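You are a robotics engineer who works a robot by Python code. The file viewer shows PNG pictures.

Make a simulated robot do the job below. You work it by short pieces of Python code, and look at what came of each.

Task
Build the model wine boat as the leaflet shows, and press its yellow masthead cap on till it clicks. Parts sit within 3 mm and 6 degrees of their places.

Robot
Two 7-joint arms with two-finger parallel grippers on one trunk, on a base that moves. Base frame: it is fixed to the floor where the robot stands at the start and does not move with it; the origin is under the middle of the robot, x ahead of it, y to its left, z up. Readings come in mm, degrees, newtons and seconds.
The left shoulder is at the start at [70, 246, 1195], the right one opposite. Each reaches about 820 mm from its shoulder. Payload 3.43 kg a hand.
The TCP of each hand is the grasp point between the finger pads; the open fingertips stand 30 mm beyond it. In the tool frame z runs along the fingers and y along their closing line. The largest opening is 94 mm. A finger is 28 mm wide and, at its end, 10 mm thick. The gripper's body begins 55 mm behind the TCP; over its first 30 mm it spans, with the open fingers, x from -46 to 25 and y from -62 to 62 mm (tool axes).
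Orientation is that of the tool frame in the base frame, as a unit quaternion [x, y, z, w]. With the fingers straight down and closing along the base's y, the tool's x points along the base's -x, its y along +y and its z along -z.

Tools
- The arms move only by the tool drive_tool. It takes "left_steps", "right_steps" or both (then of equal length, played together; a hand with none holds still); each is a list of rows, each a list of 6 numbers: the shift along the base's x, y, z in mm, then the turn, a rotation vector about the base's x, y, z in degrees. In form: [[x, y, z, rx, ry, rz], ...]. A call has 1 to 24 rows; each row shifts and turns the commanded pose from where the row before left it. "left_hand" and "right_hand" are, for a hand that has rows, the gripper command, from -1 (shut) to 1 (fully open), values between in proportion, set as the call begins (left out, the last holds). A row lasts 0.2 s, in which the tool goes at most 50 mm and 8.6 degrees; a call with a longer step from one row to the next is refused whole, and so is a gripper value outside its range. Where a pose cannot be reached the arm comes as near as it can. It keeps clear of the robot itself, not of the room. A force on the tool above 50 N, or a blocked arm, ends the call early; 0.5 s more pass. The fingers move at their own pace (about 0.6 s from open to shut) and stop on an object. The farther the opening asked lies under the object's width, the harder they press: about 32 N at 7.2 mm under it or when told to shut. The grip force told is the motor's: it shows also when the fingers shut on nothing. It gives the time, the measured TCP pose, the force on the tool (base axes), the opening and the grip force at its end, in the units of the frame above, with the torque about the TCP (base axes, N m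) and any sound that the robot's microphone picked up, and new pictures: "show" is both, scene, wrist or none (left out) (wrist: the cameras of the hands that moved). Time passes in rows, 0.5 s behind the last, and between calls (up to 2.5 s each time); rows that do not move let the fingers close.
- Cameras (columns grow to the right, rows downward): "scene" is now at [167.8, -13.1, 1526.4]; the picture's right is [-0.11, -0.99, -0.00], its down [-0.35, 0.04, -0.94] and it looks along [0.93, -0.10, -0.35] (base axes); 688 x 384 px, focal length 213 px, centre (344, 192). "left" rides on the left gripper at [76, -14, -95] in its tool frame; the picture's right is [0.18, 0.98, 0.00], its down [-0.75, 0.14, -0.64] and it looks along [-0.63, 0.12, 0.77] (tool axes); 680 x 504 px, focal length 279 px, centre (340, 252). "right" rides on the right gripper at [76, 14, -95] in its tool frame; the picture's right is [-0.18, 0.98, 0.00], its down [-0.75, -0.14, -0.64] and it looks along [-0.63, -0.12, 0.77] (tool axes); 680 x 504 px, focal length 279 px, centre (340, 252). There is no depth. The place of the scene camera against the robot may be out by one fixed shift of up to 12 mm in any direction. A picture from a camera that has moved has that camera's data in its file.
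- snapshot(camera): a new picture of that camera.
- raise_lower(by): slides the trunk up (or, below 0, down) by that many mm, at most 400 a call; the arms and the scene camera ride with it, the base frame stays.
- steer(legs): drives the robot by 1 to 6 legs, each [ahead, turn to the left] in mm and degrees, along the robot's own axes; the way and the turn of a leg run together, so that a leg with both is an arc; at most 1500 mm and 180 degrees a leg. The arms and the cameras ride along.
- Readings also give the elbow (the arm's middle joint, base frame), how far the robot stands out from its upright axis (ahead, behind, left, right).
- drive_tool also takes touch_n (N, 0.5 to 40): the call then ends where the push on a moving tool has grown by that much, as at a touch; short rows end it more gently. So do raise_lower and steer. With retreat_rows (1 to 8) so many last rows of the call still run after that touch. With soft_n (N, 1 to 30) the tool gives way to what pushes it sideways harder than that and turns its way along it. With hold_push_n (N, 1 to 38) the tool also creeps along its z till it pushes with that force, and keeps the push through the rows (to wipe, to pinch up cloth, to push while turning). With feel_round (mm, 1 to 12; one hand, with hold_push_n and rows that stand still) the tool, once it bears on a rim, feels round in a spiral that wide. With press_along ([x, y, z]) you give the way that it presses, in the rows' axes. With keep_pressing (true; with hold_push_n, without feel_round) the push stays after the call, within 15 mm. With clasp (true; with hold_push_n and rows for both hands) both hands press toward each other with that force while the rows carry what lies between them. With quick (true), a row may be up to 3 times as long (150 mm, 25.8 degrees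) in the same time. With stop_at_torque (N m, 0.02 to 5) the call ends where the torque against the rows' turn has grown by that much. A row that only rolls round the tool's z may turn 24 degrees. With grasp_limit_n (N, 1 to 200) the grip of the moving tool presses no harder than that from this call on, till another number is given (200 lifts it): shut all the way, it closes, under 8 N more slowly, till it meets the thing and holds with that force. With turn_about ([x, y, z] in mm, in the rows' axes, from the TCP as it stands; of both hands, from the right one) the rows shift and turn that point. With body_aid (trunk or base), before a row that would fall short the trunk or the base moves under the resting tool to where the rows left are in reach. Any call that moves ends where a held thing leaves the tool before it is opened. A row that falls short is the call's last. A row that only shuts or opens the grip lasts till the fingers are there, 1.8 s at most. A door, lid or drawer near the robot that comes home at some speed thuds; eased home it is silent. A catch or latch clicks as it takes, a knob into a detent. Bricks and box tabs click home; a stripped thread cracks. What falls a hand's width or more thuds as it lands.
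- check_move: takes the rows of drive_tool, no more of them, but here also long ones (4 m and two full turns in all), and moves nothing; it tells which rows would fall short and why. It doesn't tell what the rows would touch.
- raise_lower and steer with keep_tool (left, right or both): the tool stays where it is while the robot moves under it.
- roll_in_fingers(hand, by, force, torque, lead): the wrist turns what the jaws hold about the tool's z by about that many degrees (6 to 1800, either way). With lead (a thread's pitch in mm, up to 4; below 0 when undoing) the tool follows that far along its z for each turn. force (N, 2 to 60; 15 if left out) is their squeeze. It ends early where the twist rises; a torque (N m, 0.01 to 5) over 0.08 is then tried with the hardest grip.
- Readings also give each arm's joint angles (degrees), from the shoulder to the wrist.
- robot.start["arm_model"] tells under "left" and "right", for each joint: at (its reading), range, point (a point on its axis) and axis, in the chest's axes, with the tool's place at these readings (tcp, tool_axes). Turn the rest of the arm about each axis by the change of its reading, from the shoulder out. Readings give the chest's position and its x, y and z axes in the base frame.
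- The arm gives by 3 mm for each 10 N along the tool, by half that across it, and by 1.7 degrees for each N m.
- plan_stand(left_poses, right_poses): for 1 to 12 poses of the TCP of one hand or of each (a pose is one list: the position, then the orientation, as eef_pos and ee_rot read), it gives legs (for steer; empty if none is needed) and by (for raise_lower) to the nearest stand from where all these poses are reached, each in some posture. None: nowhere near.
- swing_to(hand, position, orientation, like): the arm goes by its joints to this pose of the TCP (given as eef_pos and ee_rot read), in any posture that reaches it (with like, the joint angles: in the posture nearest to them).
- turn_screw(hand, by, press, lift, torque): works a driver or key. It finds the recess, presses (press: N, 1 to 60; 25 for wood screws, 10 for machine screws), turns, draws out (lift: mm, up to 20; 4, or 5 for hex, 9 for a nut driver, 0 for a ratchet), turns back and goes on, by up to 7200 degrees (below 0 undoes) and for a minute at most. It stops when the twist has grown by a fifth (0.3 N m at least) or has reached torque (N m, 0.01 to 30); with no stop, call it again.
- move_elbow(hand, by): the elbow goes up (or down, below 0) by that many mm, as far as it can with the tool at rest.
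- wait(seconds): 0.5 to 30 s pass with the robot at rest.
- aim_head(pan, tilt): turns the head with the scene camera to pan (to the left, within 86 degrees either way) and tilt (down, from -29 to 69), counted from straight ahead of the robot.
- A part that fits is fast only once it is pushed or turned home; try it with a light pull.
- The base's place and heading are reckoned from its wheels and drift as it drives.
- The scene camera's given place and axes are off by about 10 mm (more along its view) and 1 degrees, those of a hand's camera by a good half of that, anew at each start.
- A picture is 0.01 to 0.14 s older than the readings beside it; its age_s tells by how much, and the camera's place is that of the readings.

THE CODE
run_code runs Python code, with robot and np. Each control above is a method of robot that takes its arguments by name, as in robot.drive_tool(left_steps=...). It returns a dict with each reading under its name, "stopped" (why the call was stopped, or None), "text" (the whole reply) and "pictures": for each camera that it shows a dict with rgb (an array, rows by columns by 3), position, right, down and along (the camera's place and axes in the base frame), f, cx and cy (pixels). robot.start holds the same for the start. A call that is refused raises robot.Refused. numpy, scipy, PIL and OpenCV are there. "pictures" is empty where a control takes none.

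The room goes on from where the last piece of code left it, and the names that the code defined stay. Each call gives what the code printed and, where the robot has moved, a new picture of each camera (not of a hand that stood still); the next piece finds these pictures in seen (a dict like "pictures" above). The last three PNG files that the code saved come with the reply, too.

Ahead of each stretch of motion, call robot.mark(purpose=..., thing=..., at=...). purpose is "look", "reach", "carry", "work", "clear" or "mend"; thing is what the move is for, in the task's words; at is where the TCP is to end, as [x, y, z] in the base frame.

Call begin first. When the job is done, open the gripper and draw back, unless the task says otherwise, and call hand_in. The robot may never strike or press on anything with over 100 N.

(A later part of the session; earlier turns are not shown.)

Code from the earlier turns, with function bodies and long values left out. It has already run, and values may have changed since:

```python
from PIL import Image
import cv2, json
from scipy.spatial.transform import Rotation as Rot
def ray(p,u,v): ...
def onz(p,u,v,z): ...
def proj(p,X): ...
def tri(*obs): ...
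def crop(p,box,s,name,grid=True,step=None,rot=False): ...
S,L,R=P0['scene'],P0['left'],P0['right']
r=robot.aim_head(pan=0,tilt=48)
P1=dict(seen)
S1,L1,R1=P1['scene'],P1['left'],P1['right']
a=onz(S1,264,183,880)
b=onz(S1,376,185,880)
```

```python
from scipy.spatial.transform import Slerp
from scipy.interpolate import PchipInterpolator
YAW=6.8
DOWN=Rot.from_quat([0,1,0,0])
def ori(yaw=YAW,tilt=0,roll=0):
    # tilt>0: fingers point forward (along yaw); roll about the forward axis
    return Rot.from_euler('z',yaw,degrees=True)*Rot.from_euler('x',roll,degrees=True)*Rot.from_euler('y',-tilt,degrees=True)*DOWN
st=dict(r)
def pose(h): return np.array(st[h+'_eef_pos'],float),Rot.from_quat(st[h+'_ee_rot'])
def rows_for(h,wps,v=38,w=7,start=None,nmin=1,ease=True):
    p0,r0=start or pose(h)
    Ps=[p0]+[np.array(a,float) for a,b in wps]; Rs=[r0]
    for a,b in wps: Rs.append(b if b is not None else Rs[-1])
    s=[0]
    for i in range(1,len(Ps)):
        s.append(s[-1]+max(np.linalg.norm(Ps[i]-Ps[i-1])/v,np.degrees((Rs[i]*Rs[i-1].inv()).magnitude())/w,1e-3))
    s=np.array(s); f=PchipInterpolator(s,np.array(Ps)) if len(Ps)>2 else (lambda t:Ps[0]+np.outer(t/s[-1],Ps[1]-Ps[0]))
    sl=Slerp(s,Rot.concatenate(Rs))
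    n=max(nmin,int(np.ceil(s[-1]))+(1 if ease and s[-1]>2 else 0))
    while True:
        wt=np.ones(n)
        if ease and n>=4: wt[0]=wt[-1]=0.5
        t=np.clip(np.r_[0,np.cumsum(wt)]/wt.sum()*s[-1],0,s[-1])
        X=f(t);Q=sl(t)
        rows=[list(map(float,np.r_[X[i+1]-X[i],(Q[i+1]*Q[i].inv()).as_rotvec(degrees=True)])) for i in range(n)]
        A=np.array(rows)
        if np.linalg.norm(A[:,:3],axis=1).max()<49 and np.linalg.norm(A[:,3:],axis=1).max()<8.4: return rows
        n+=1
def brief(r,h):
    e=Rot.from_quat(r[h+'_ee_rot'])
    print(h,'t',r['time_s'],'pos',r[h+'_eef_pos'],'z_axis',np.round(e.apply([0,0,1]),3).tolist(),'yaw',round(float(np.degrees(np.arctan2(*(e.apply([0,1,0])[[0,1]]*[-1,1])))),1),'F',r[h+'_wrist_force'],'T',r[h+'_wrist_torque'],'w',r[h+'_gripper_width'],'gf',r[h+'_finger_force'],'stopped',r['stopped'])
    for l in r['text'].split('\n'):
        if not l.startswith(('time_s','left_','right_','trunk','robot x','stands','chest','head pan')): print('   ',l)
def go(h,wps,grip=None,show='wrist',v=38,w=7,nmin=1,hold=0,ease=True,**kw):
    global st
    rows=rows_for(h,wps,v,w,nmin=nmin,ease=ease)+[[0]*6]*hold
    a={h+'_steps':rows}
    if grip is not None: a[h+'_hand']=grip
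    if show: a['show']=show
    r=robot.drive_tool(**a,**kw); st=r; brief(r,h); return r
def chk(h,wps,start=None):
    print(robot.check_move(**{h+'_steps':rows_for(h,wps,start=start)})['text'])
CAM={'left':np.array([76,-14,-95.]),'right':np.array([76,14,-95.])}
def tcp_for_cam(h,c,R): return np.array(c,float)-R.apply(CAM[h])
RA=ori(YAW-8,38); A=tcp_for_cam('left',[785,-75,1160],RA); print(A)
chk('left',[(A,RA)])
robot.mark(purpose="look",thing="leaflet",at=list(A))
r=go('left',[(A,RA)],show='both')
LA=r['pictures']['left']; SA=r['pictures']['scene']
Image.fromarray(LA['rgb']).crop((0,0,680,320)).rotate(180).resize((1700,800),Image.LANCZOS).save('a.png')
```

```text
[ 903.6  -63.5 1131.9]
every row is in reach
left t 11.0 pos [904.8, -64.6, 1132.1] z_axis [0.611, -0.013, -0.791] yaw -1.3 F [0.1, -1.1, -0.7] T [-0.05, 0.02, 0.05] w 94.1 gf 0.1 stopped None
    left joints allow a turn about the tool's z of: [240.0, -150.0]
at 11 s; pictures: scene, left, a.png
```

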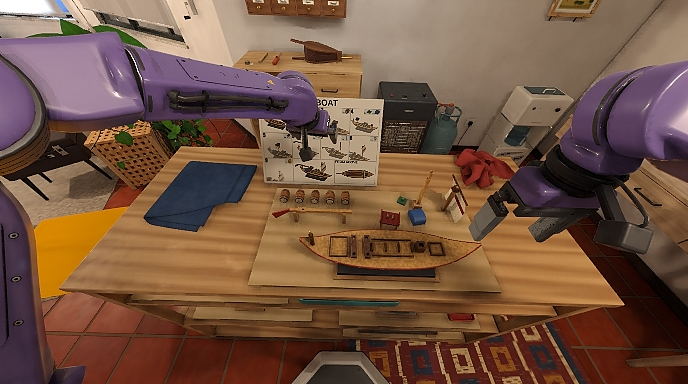

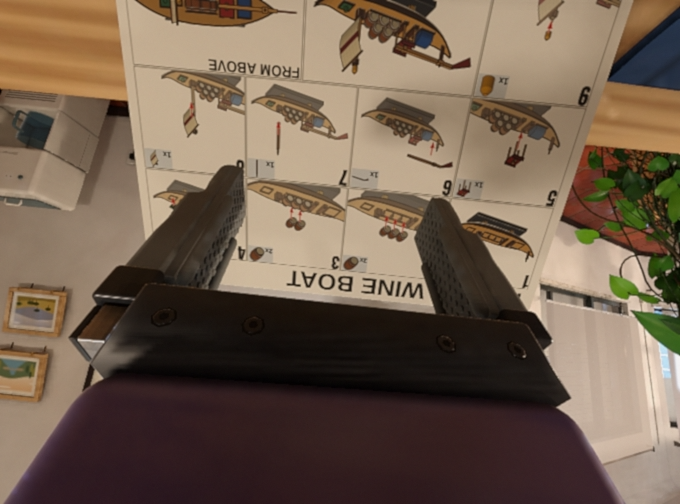

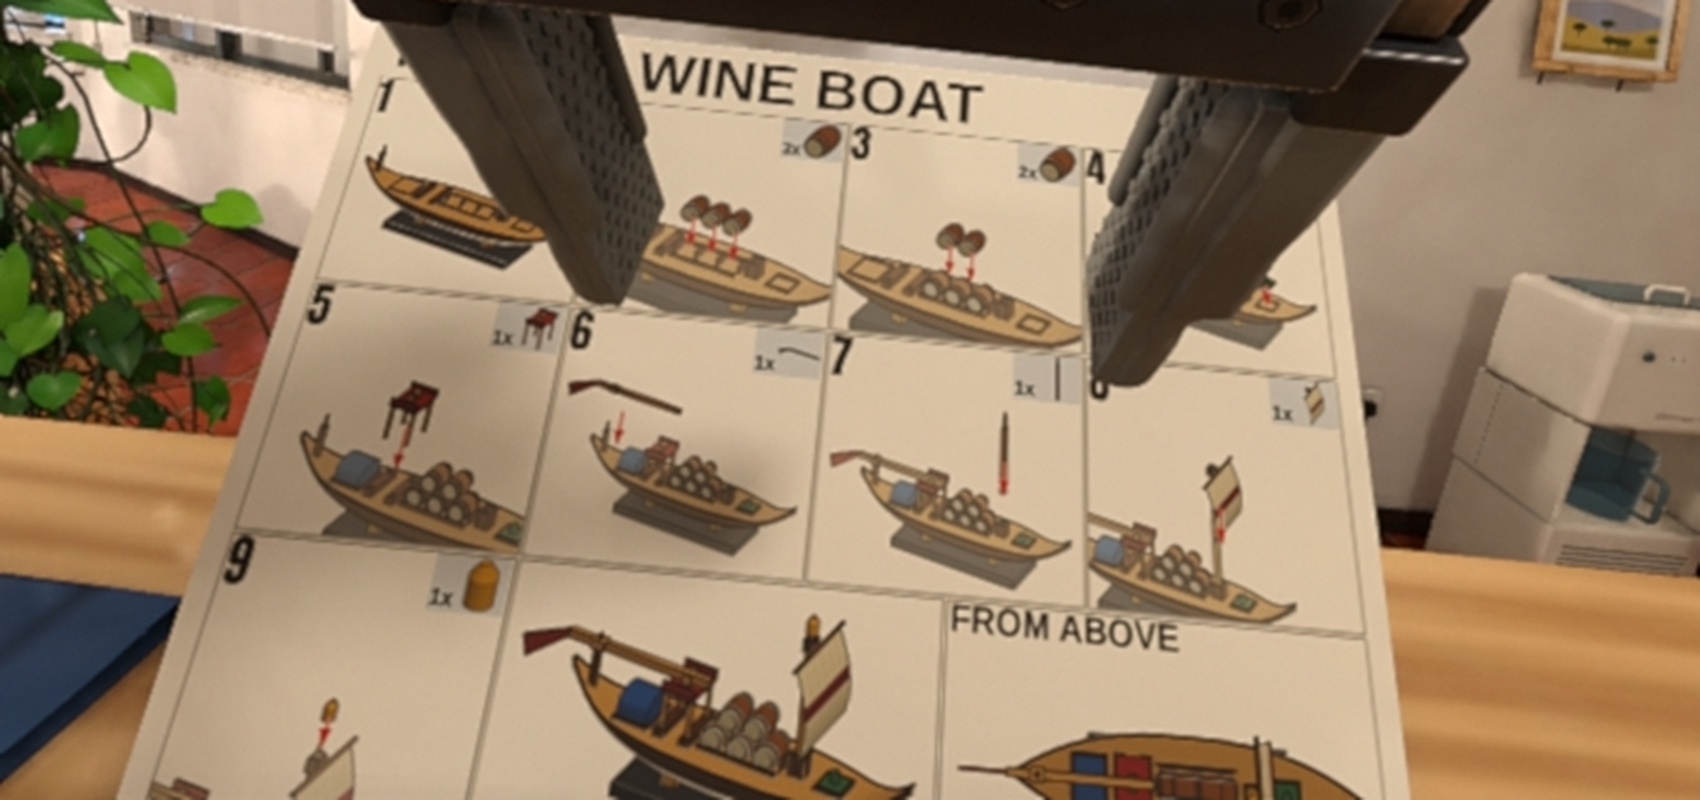

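```python
im=Image.fromarray(LA['rgb'])
im.crop((120,0,500,110)).rotate(180).resize((1900,550),Image.LANCZOS).save('a.png')
im.crop((340,70,610,210)).rotate(180).resize((1890,980),Image.LANCZOS).save('b.png')
im.crop((120,50,420,280)).rotate(180).resize((1650,1265),Image.LANCZOS).save('c.png')
```

```text
at 11 s; pictures: a.png, b.png, c.png
```

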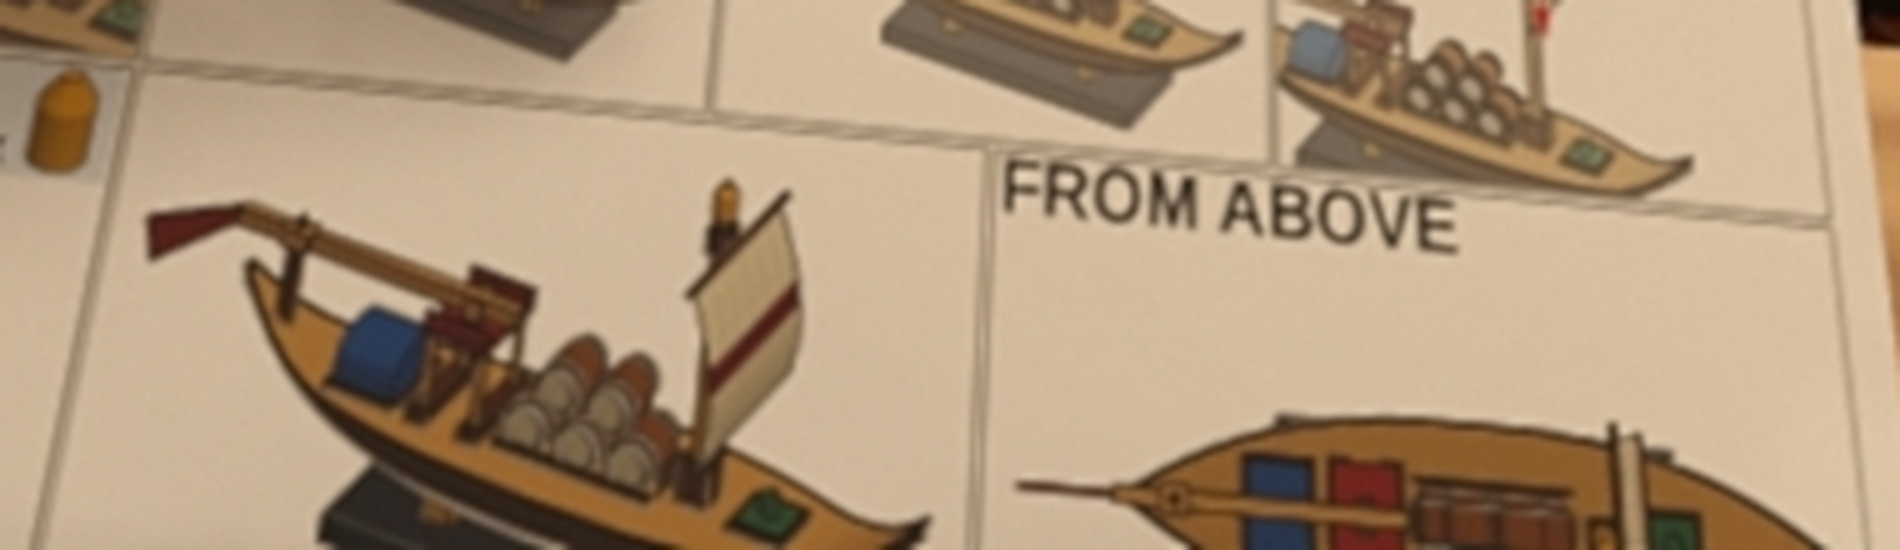

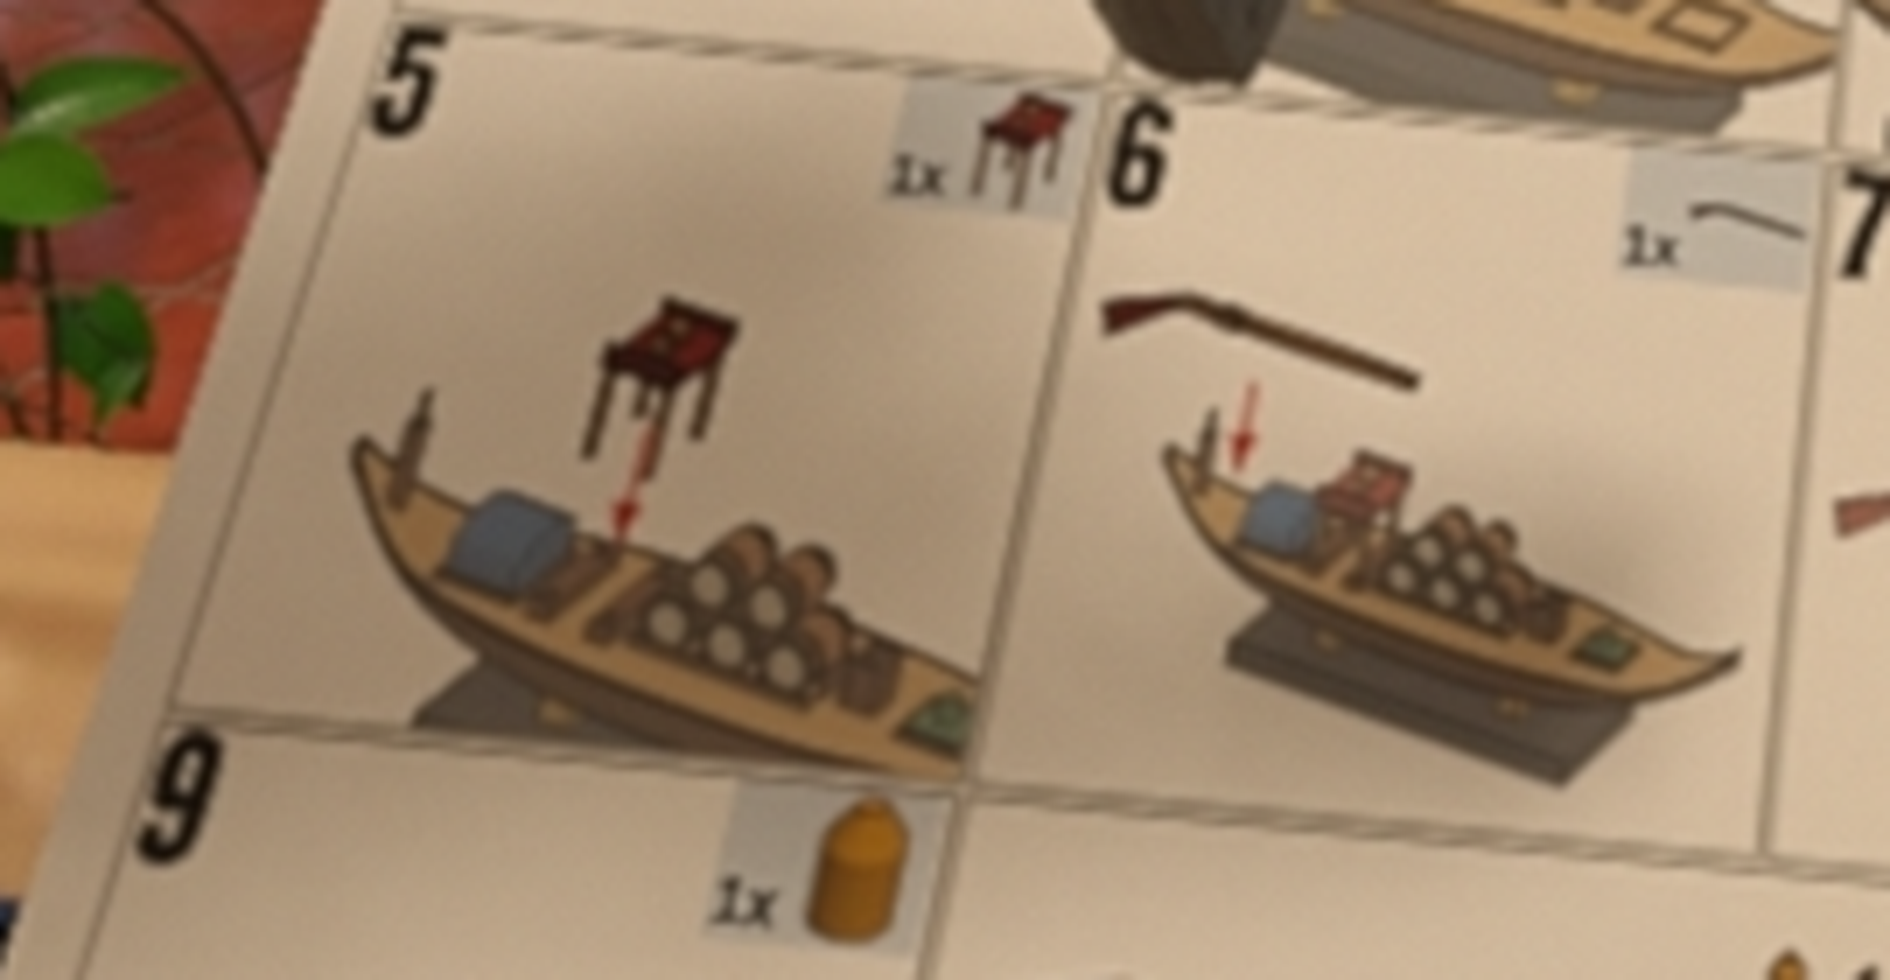

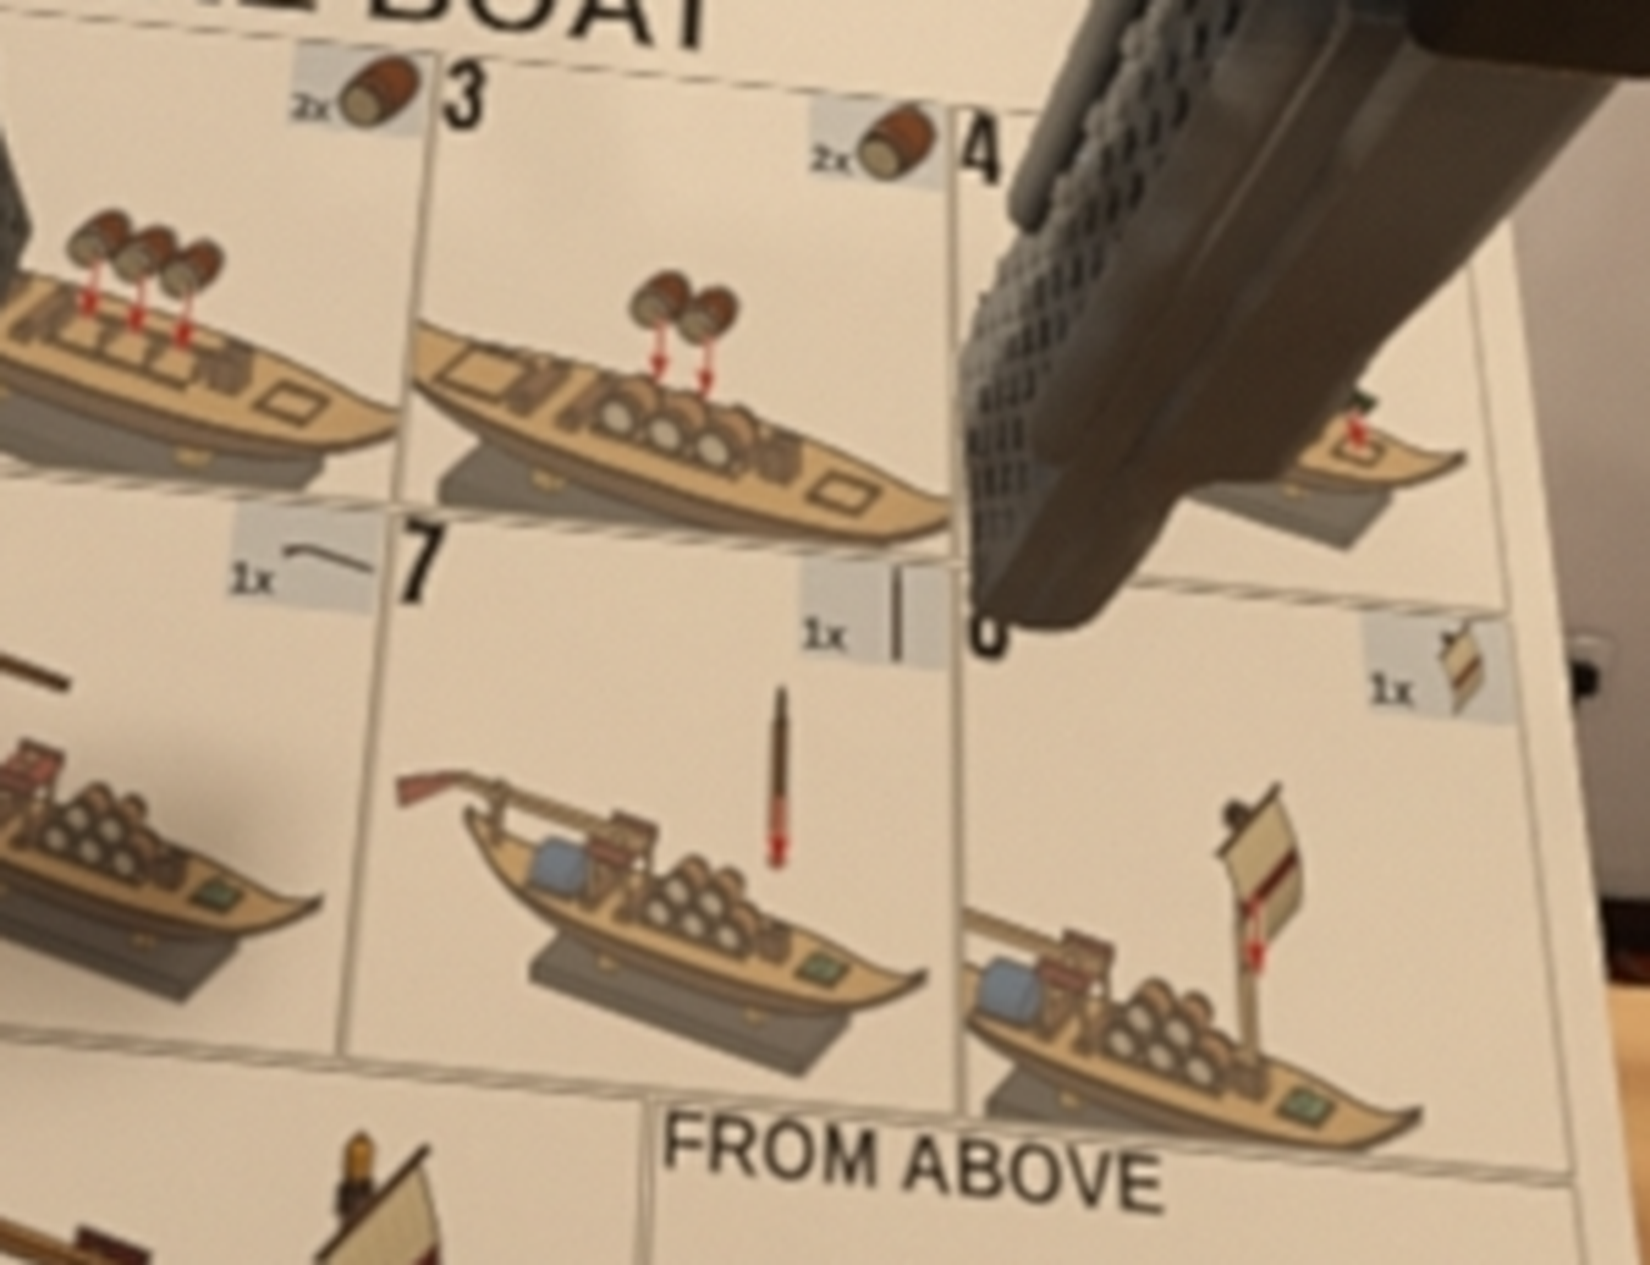

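```python
crop(L1,(260,110,470,245),7,'a.png')
crop(R1,(520,170,680,270),9,'b.png')
crop(R1,(400,100,560,190),9,'c.png')
for a,b in [((321,184.5),(561,233)),((356,190.5),(595,228.5)),((389,196),(630,224)),((421,201.5),(667,219))]:
    print(tri((L1,*a),(R1,*b)))
print('leaflet pts')
print(tri((L1,302,278),(LA,302,80)), tri((L1,391.5,292),(LA,472,96)))
print(tri((S1,383,99),(LA,150,270)), tri((S1,256,95),(LA,533,288)))
```

```text
(array([ 837.9, -112.5,  918.6]), [2.8, 2.8])
(array([832. , -63.1, 918.8]), [2.7, 2.7])
(array([824.9, -16. , 921.1]), [2.7, 2.7])
(array([817. ,  29.9, 924.6]), [3.4, 3.4])
leaflet pts
(array([ 980.3, -103.9,  973.6]), [5.0, 5.0]) (array([1805.3,  547. ,  116.9]), [3.6, 3.6])
(array([1136.7, -252.7, 1143.8]), [11.2, 11.2]) (array([1170.3,  239.6, 1103.1]), [19.6, 19.6])
at 11 s; pictures: a.png, b.png, c.png
```

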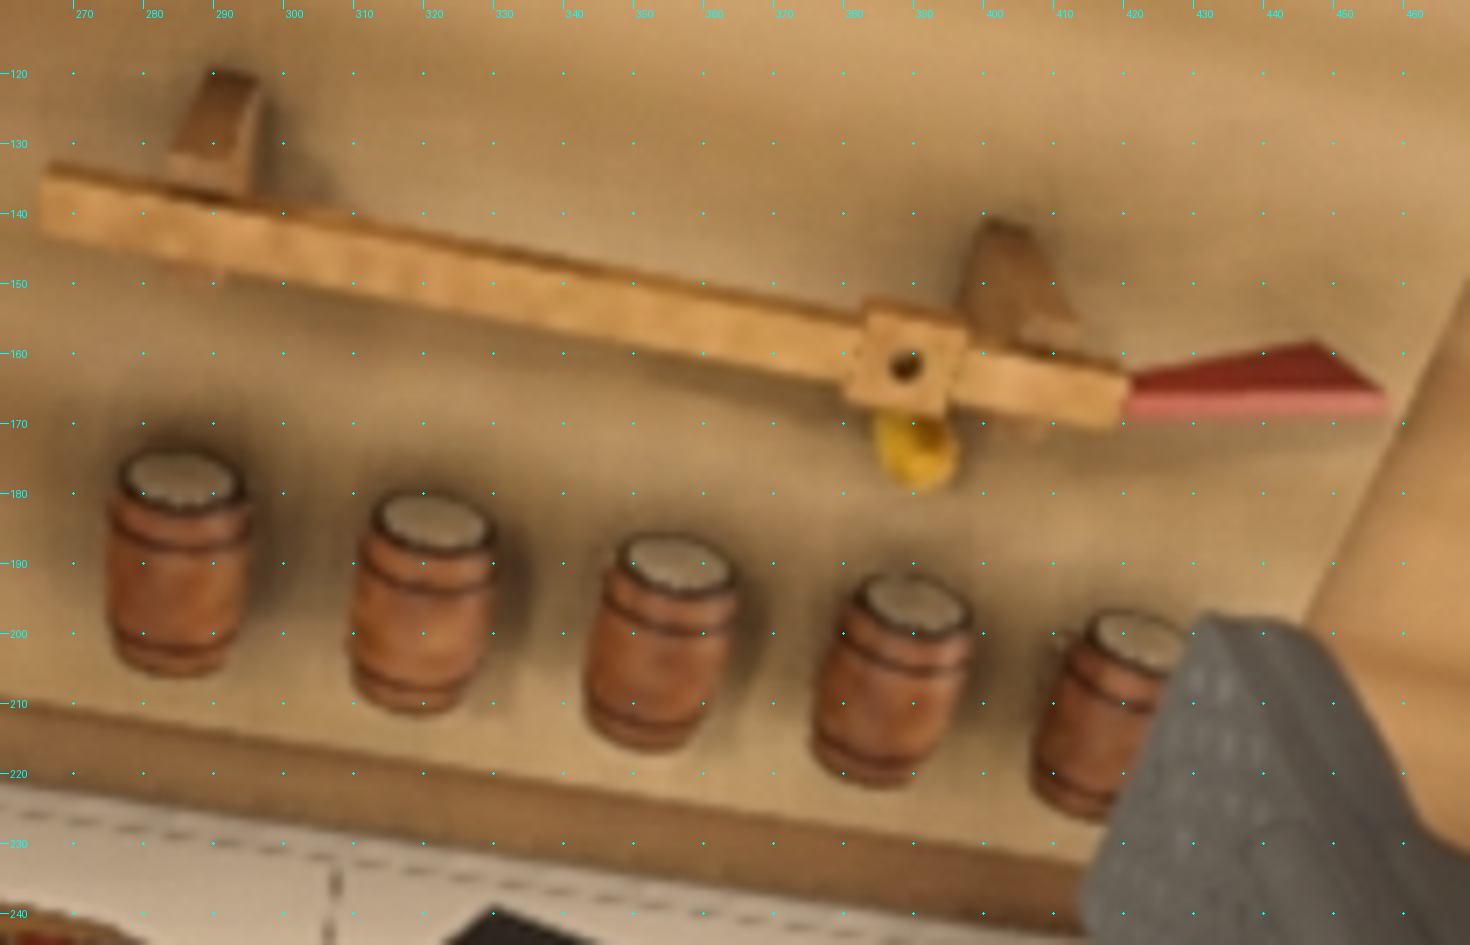

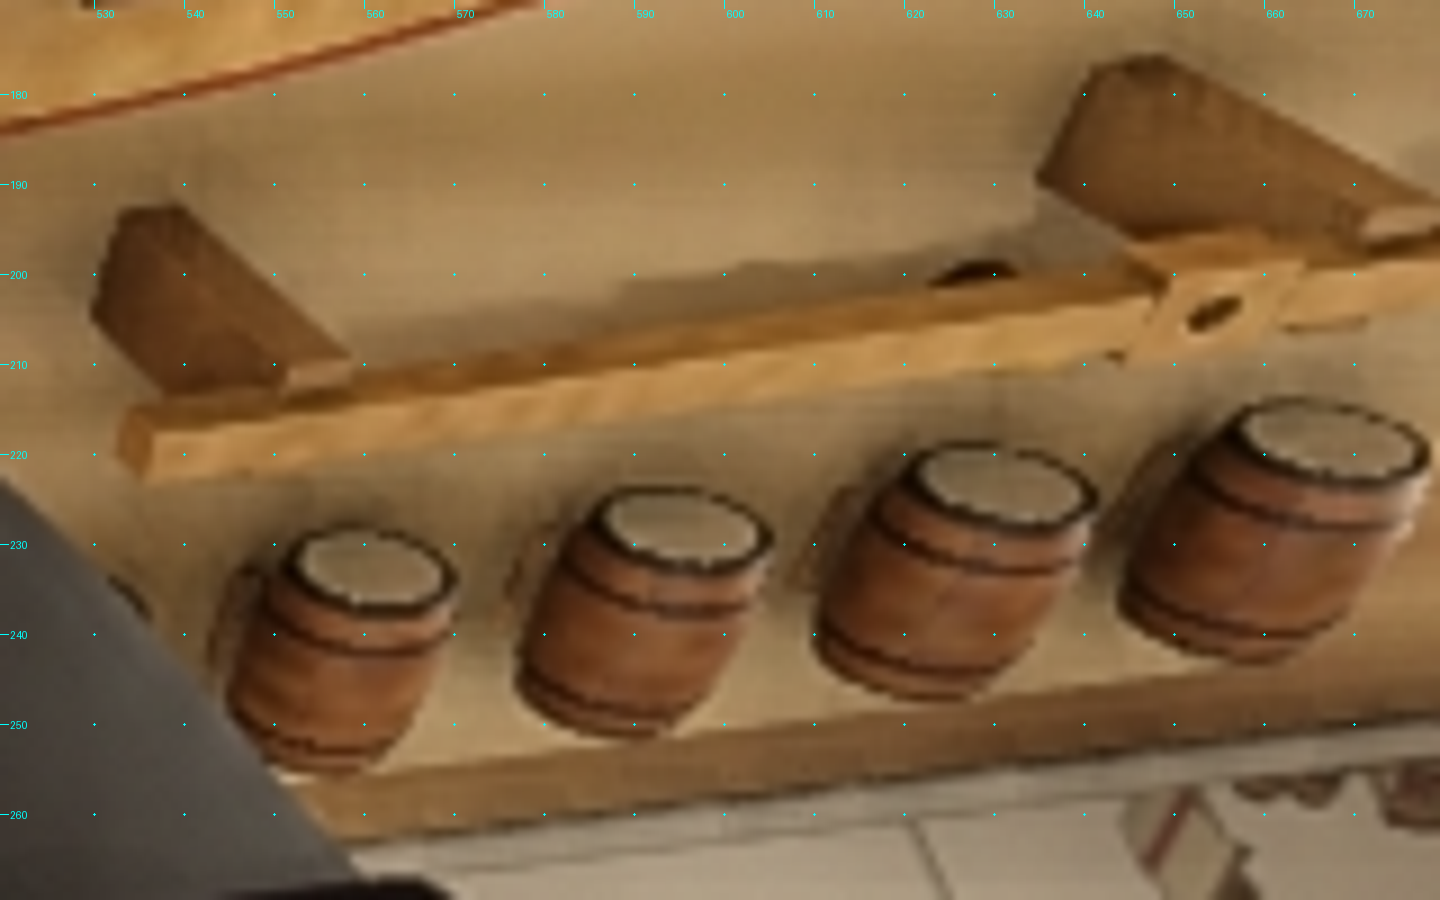

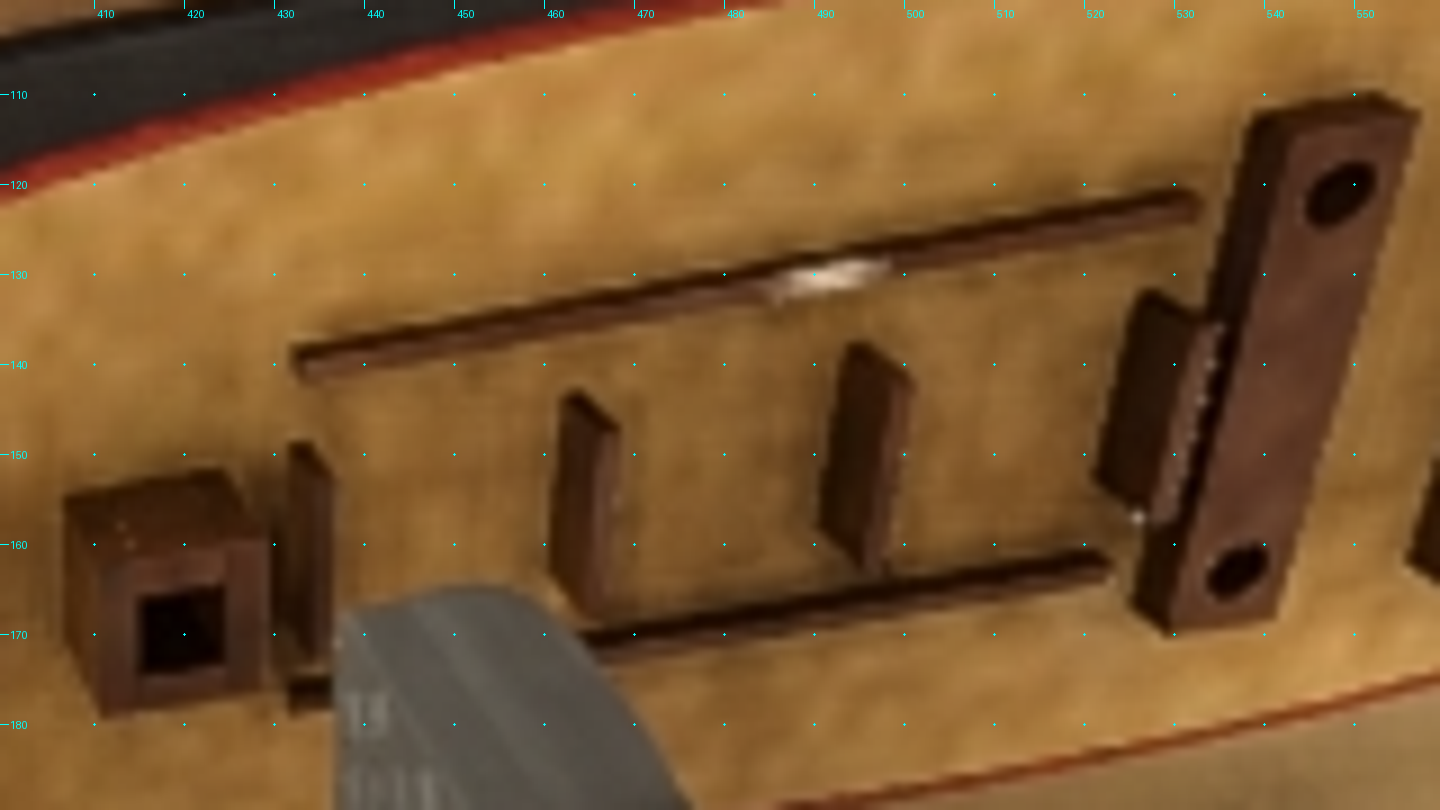

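```python
LOG={'left':[], 'right':[]}
def keep(h,r,name):
    p=r['pictures'][h]
    d=dict(p); d['name']=name; d['tcp']=np.array(r[h+'_eef_pos'],float); d['quat']=np.array(r[h+'_ee_rot'],float); d['w']=r[h+'_gripper_width']
    LOG[h].append(d); return d
# tool pose recovered from the camera pose and the nominal mount
LA=keep('left',r,'LA')
def camR(p): return np.stack([p['right'],p['down'],p['along']],1)
Rt=Rot.from_quat(LA['quat']).as_matrix()
print(np.array2string(Rt.T@camR(LA),precision=4),np.array2string(Rt.T@(LA['position']-LA['tcp']),precision=2))
print(repr(LA['right'].tolist()),LA['position'].tolist())
B=([878,-105,1085],ori(-25,16)); C=([860,-150,1020],ori(YAW-90))
chk('left',[B,C,([860,-160,935],None)])
robot.mark(purpose="reach",thing="first cask",at=[862,-158,935])
r=go('left',[B],show='wrist'); LB=keep('left',r,'LB')
r=go('left',[C],show='both'); LC=keep('left',r,'LC'); SC=r['pictures']['scene']
Image.fromarray(LB['rgb']).crop((0,0,680,320)).rotate(180).resize((1700,800),Image.LANCZOS).save('a.png')
```

```text
[[ 0.1846 -0.7527 -0.6321]
 [ 0.9828  0.1426  0.1172]
 [ 0.002  -0.6428  0.7661]] [ 76.22 -12.98 -96.35]
[-0.1224, 0.986, -0.1131] [785.3, -74.9, 1161.7]
every row is in reach
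left t 13.0 pos [878.0, -104.6, 1084.9] z_axis [0.253, -0.121, -0.96] yaw -24.9 F [0.3, -0.9, -0.9] T [0.01, 0.0, -0.02] w 94.1 gf 0.1 stopped None
    left joints allow a turn about the tool's z of: [220.0, -170.0]
left t 15.6 pos [859.9, -148.9, 1019.6] z_axis [0.001, -0.008, -1.0] yaw -83.2 F [0.0, -0.8, 0.3] T [-0.03, -0.01, 0.05] w 94.1 gf 0.1 stopped None
    left joints allow a turn about the tool's z of: [170.0, -210.0]
at 16 s; pictures: scene, left, a.png
```

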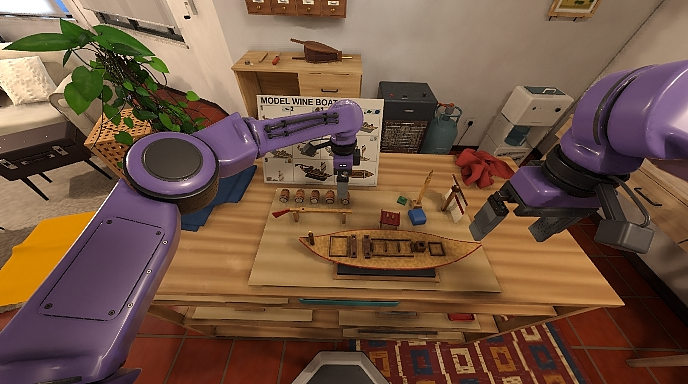

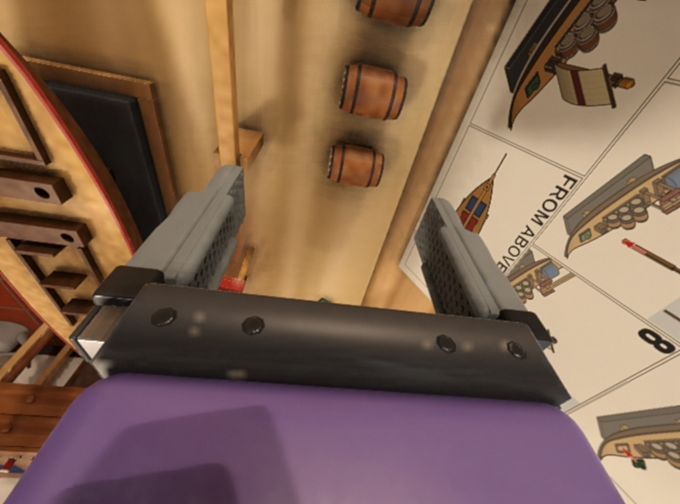

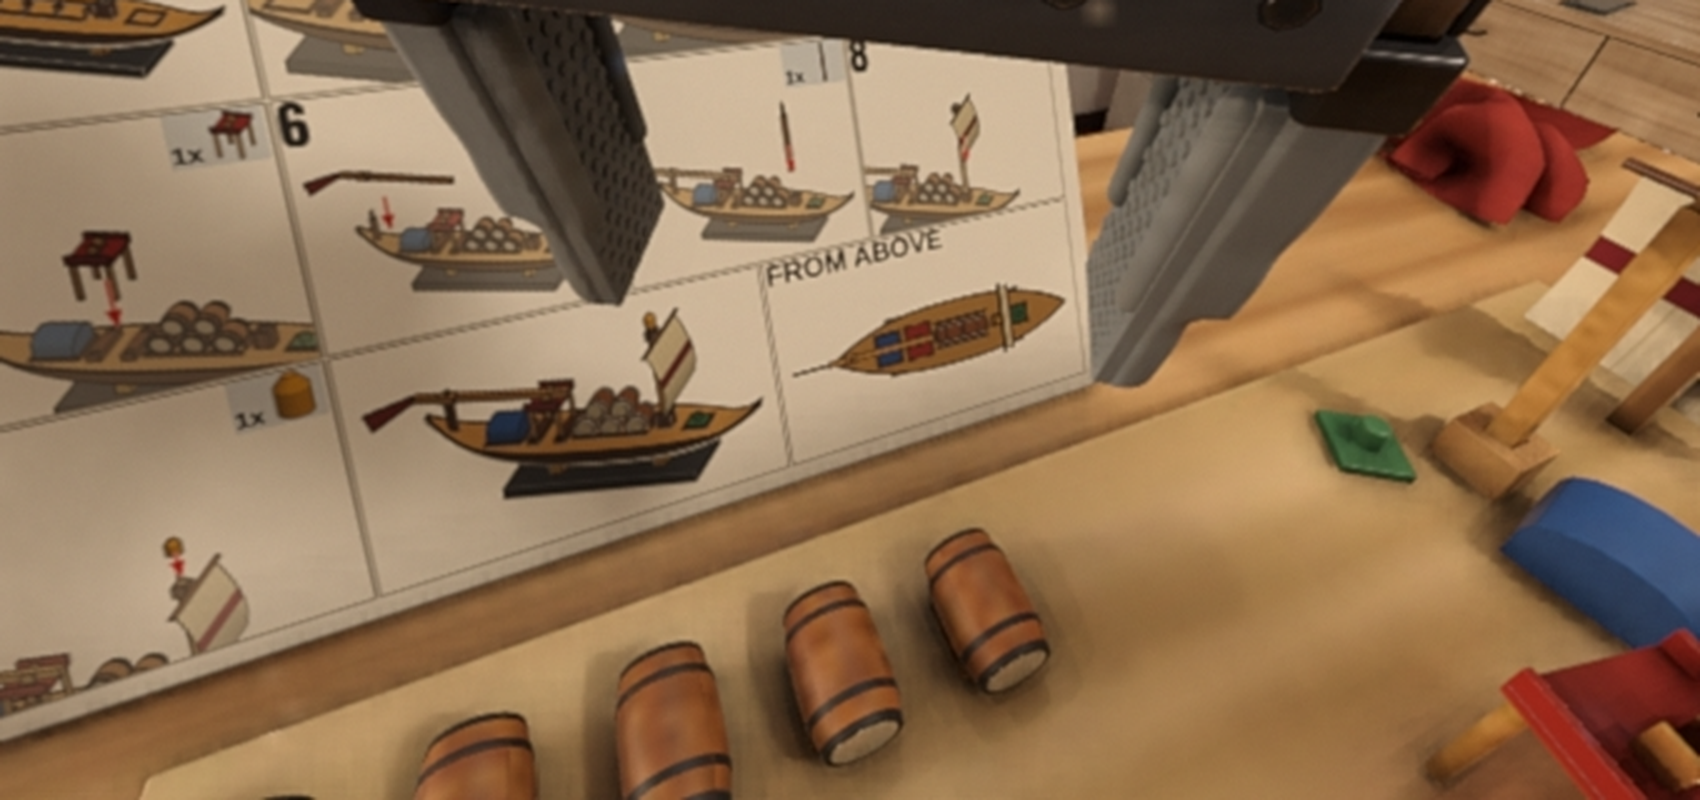

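```python
for p in (LA,LB,LC):
    Rt=Rot.from_quat(p['quat']).as_matrix()
    print(np.array2string((Rt.T@camR(p)).ravel(),precision=4),np.array2string(Rt.T@(p['position']-p['tcp']),precision=2))
pts=[tri((LA,302,80),(LB,375,214),(LC,533,244)),tri((L1,307.5,233),(LB,364,134.8),(LC,469,123)),tri((L1,391.5,292),(LA,472,96),(LB,550,177)),tri((LA,348,145),(LA,348,145.01),(LB,340,303))]
for q in pts: print(q)
a,b,c=pts[0][0],pts[1][0],pts[2][0]
n=np.cross(c-a,b-a);n/=np.linalg.norm(n);print(np.round(n,3).tolist())
e1=(a-c)/np.linalg.norm(a-c);e2=np.cross(n,e1);e2*=np.sign(-e2[2])
def rectify(p,O,e1,e2,box,s,projf=None):
    xs=np.arange(box[0],box[2],1/s);ys=np.arange(box[1],box[3],1/s)
    X=O+xs[None,:,None]*e1+ys[:,None,None]*e2
    uv=(projf or proj)(p,X.reshape(-1,3)).reshape(len(ys),len(xs),2).astype(np.float32)
    z=(X-p['position'])@p['along']; uv[z<1]=-100
    return cv2.remap(np.ascontiguousarray(p['rgb']),uv[...,0],uv[...,1],cv2.INTER_CUBIC),uv
box=(-260,-230,170,110)
ims=[rectify(p,a,e1,e2,box,2)[0] for p in (L1,LA,LB,LC)]
Image.fromarray(np.vstack([np.hstack(ims[:2]),np.hstack(ims[2:])])).save('a.png')
LEAF=(a,e1,e2,n)
```

```text
[ 0.1846 -0.7527 -0.6321  0.9828  0.1426  0.1172  0.002  -0.6428  0.7661] [ 76.22 -12.98 -96.35]
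[ 0.1827 -0.7531 -0.6321  0.9832  0.139   0.1188 -0.0015 -0.6431  0.7658] [ 77.61 -14.62 -95.34]
[ 0.1819 -0.7549 -0.6301  0.9834  0.1394  0.1168 -0.0004 -0.6408  0.7677] [ 77.29 -17.31 -95.25]
(array([ 860.6,  -86.1, 1087.6]), [3.0, 4.1, 1.1])
(array([ 949.2, -107.6,  887.9]), [2.4, 2.2, 4.3])
(array([974.3,  43.7, 964.5]), [3.7, 3.9, 0.3])
(array([ 791.8,  -75.4, 1154.5]), [2.6, 2.6, 5.3])
[-0.843, 0.348, -0.411]
at 16 s; pictures: a.png
```

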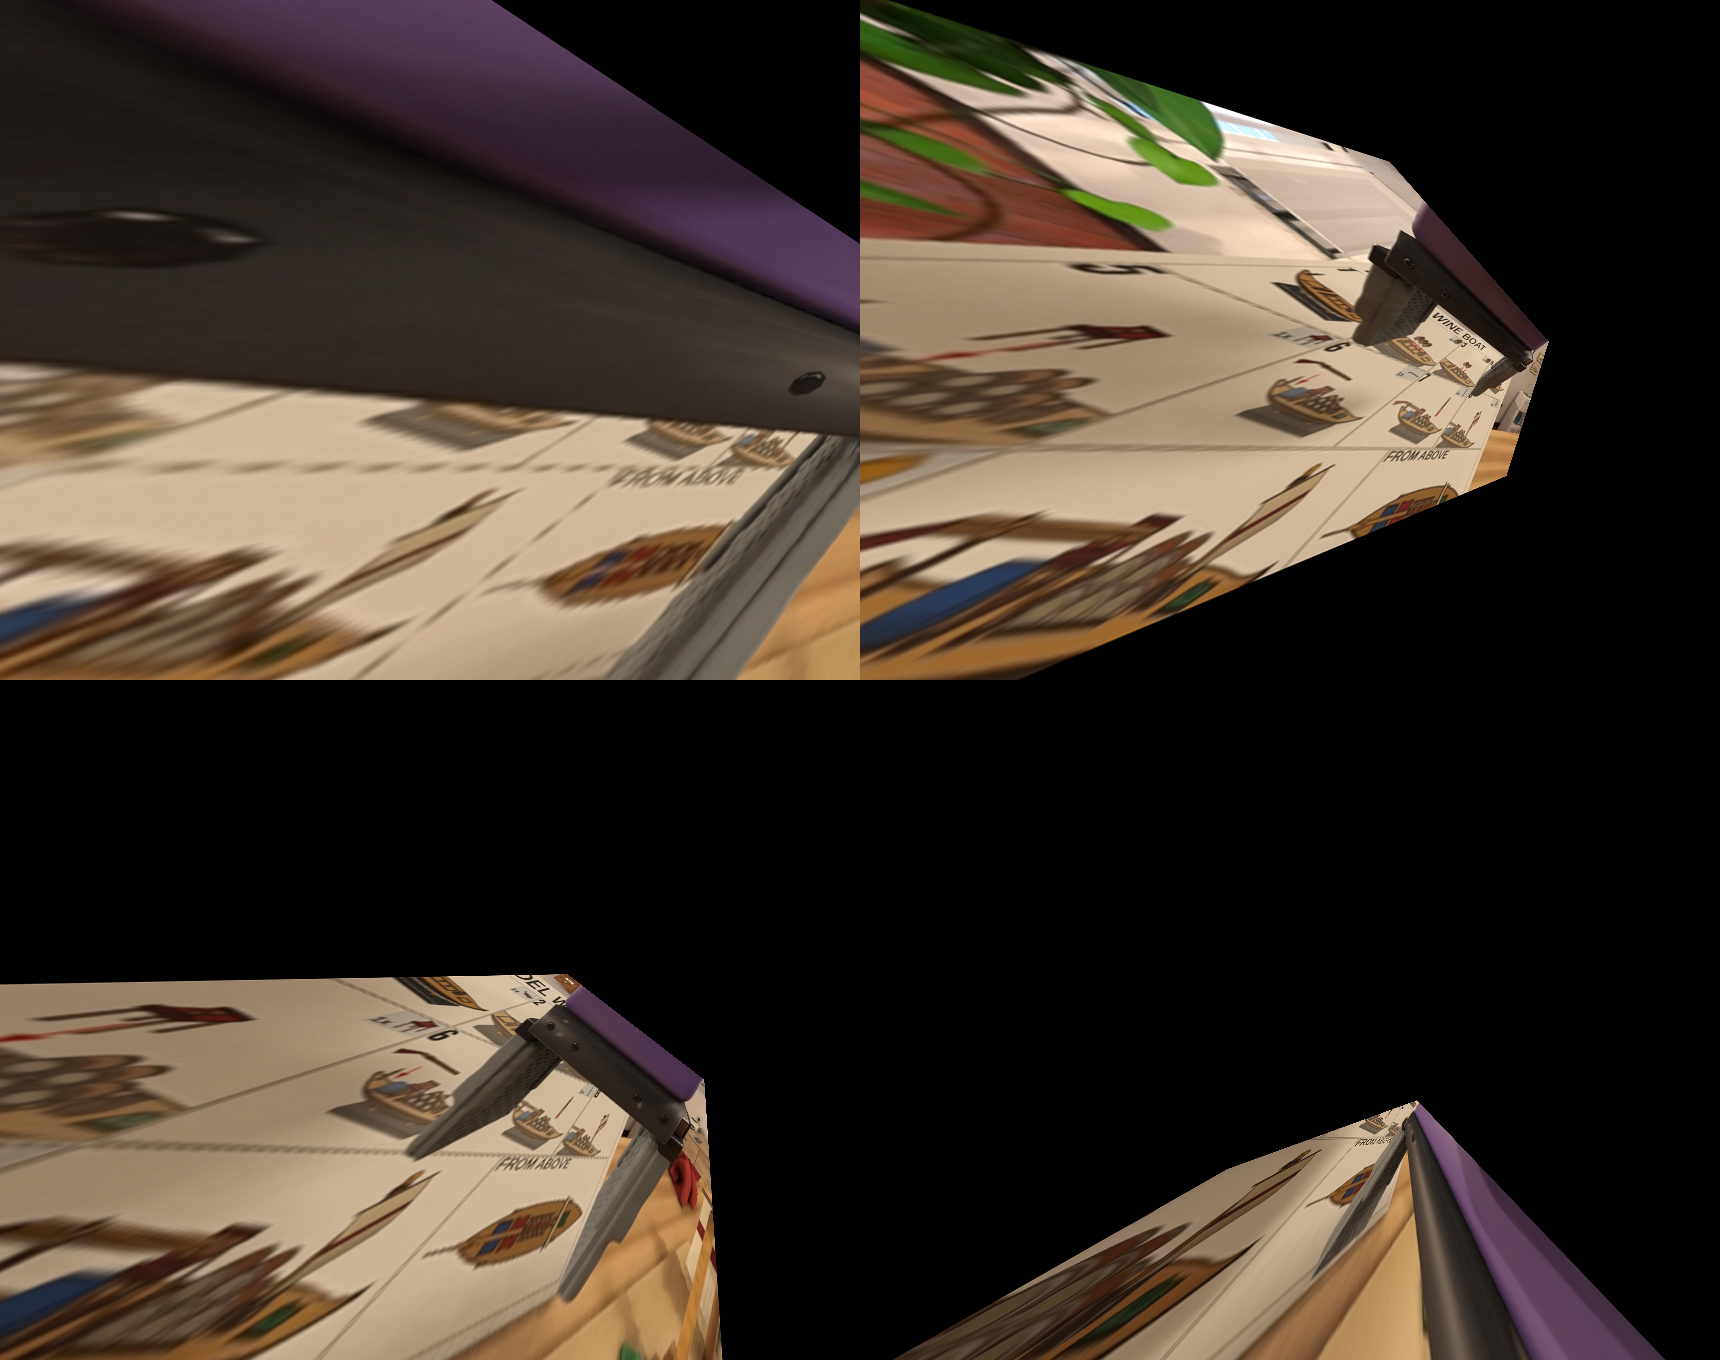

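```python
pts[0]=tri((L1,302.5,278),(LA,302,80),(LB,375,214),(LC,568,170));print(pts[0])
a,b,c=pts[0][0],pts[1][0],pts[2][0]
n=np.cross(c-a,b-a);n/=np.linalg.norm(n);print(np.round(n,3).tolist())
e1=(a-c)/np.linalg.norm(a-c);e2=np.cross(n,e1);e2*=np.sign(-e2[2])
ims=[rectify(p,a,e1,e2,box,2)[0] for p in (L1,LA,LB,LC)]
Image.fromarray(np.vstack([np.hstack(ims[:2]),np.hstack(ims[2:])])).save('a.png')
LEAF=(a,e1,e2,n)
```

```text
(array([ 974.1, -101.8,  976.3]), [3.8, 7.3, 2.7, 8.2])
[-0.963, 0.023, 0.269]
at 16 s; pictures: a.png
```

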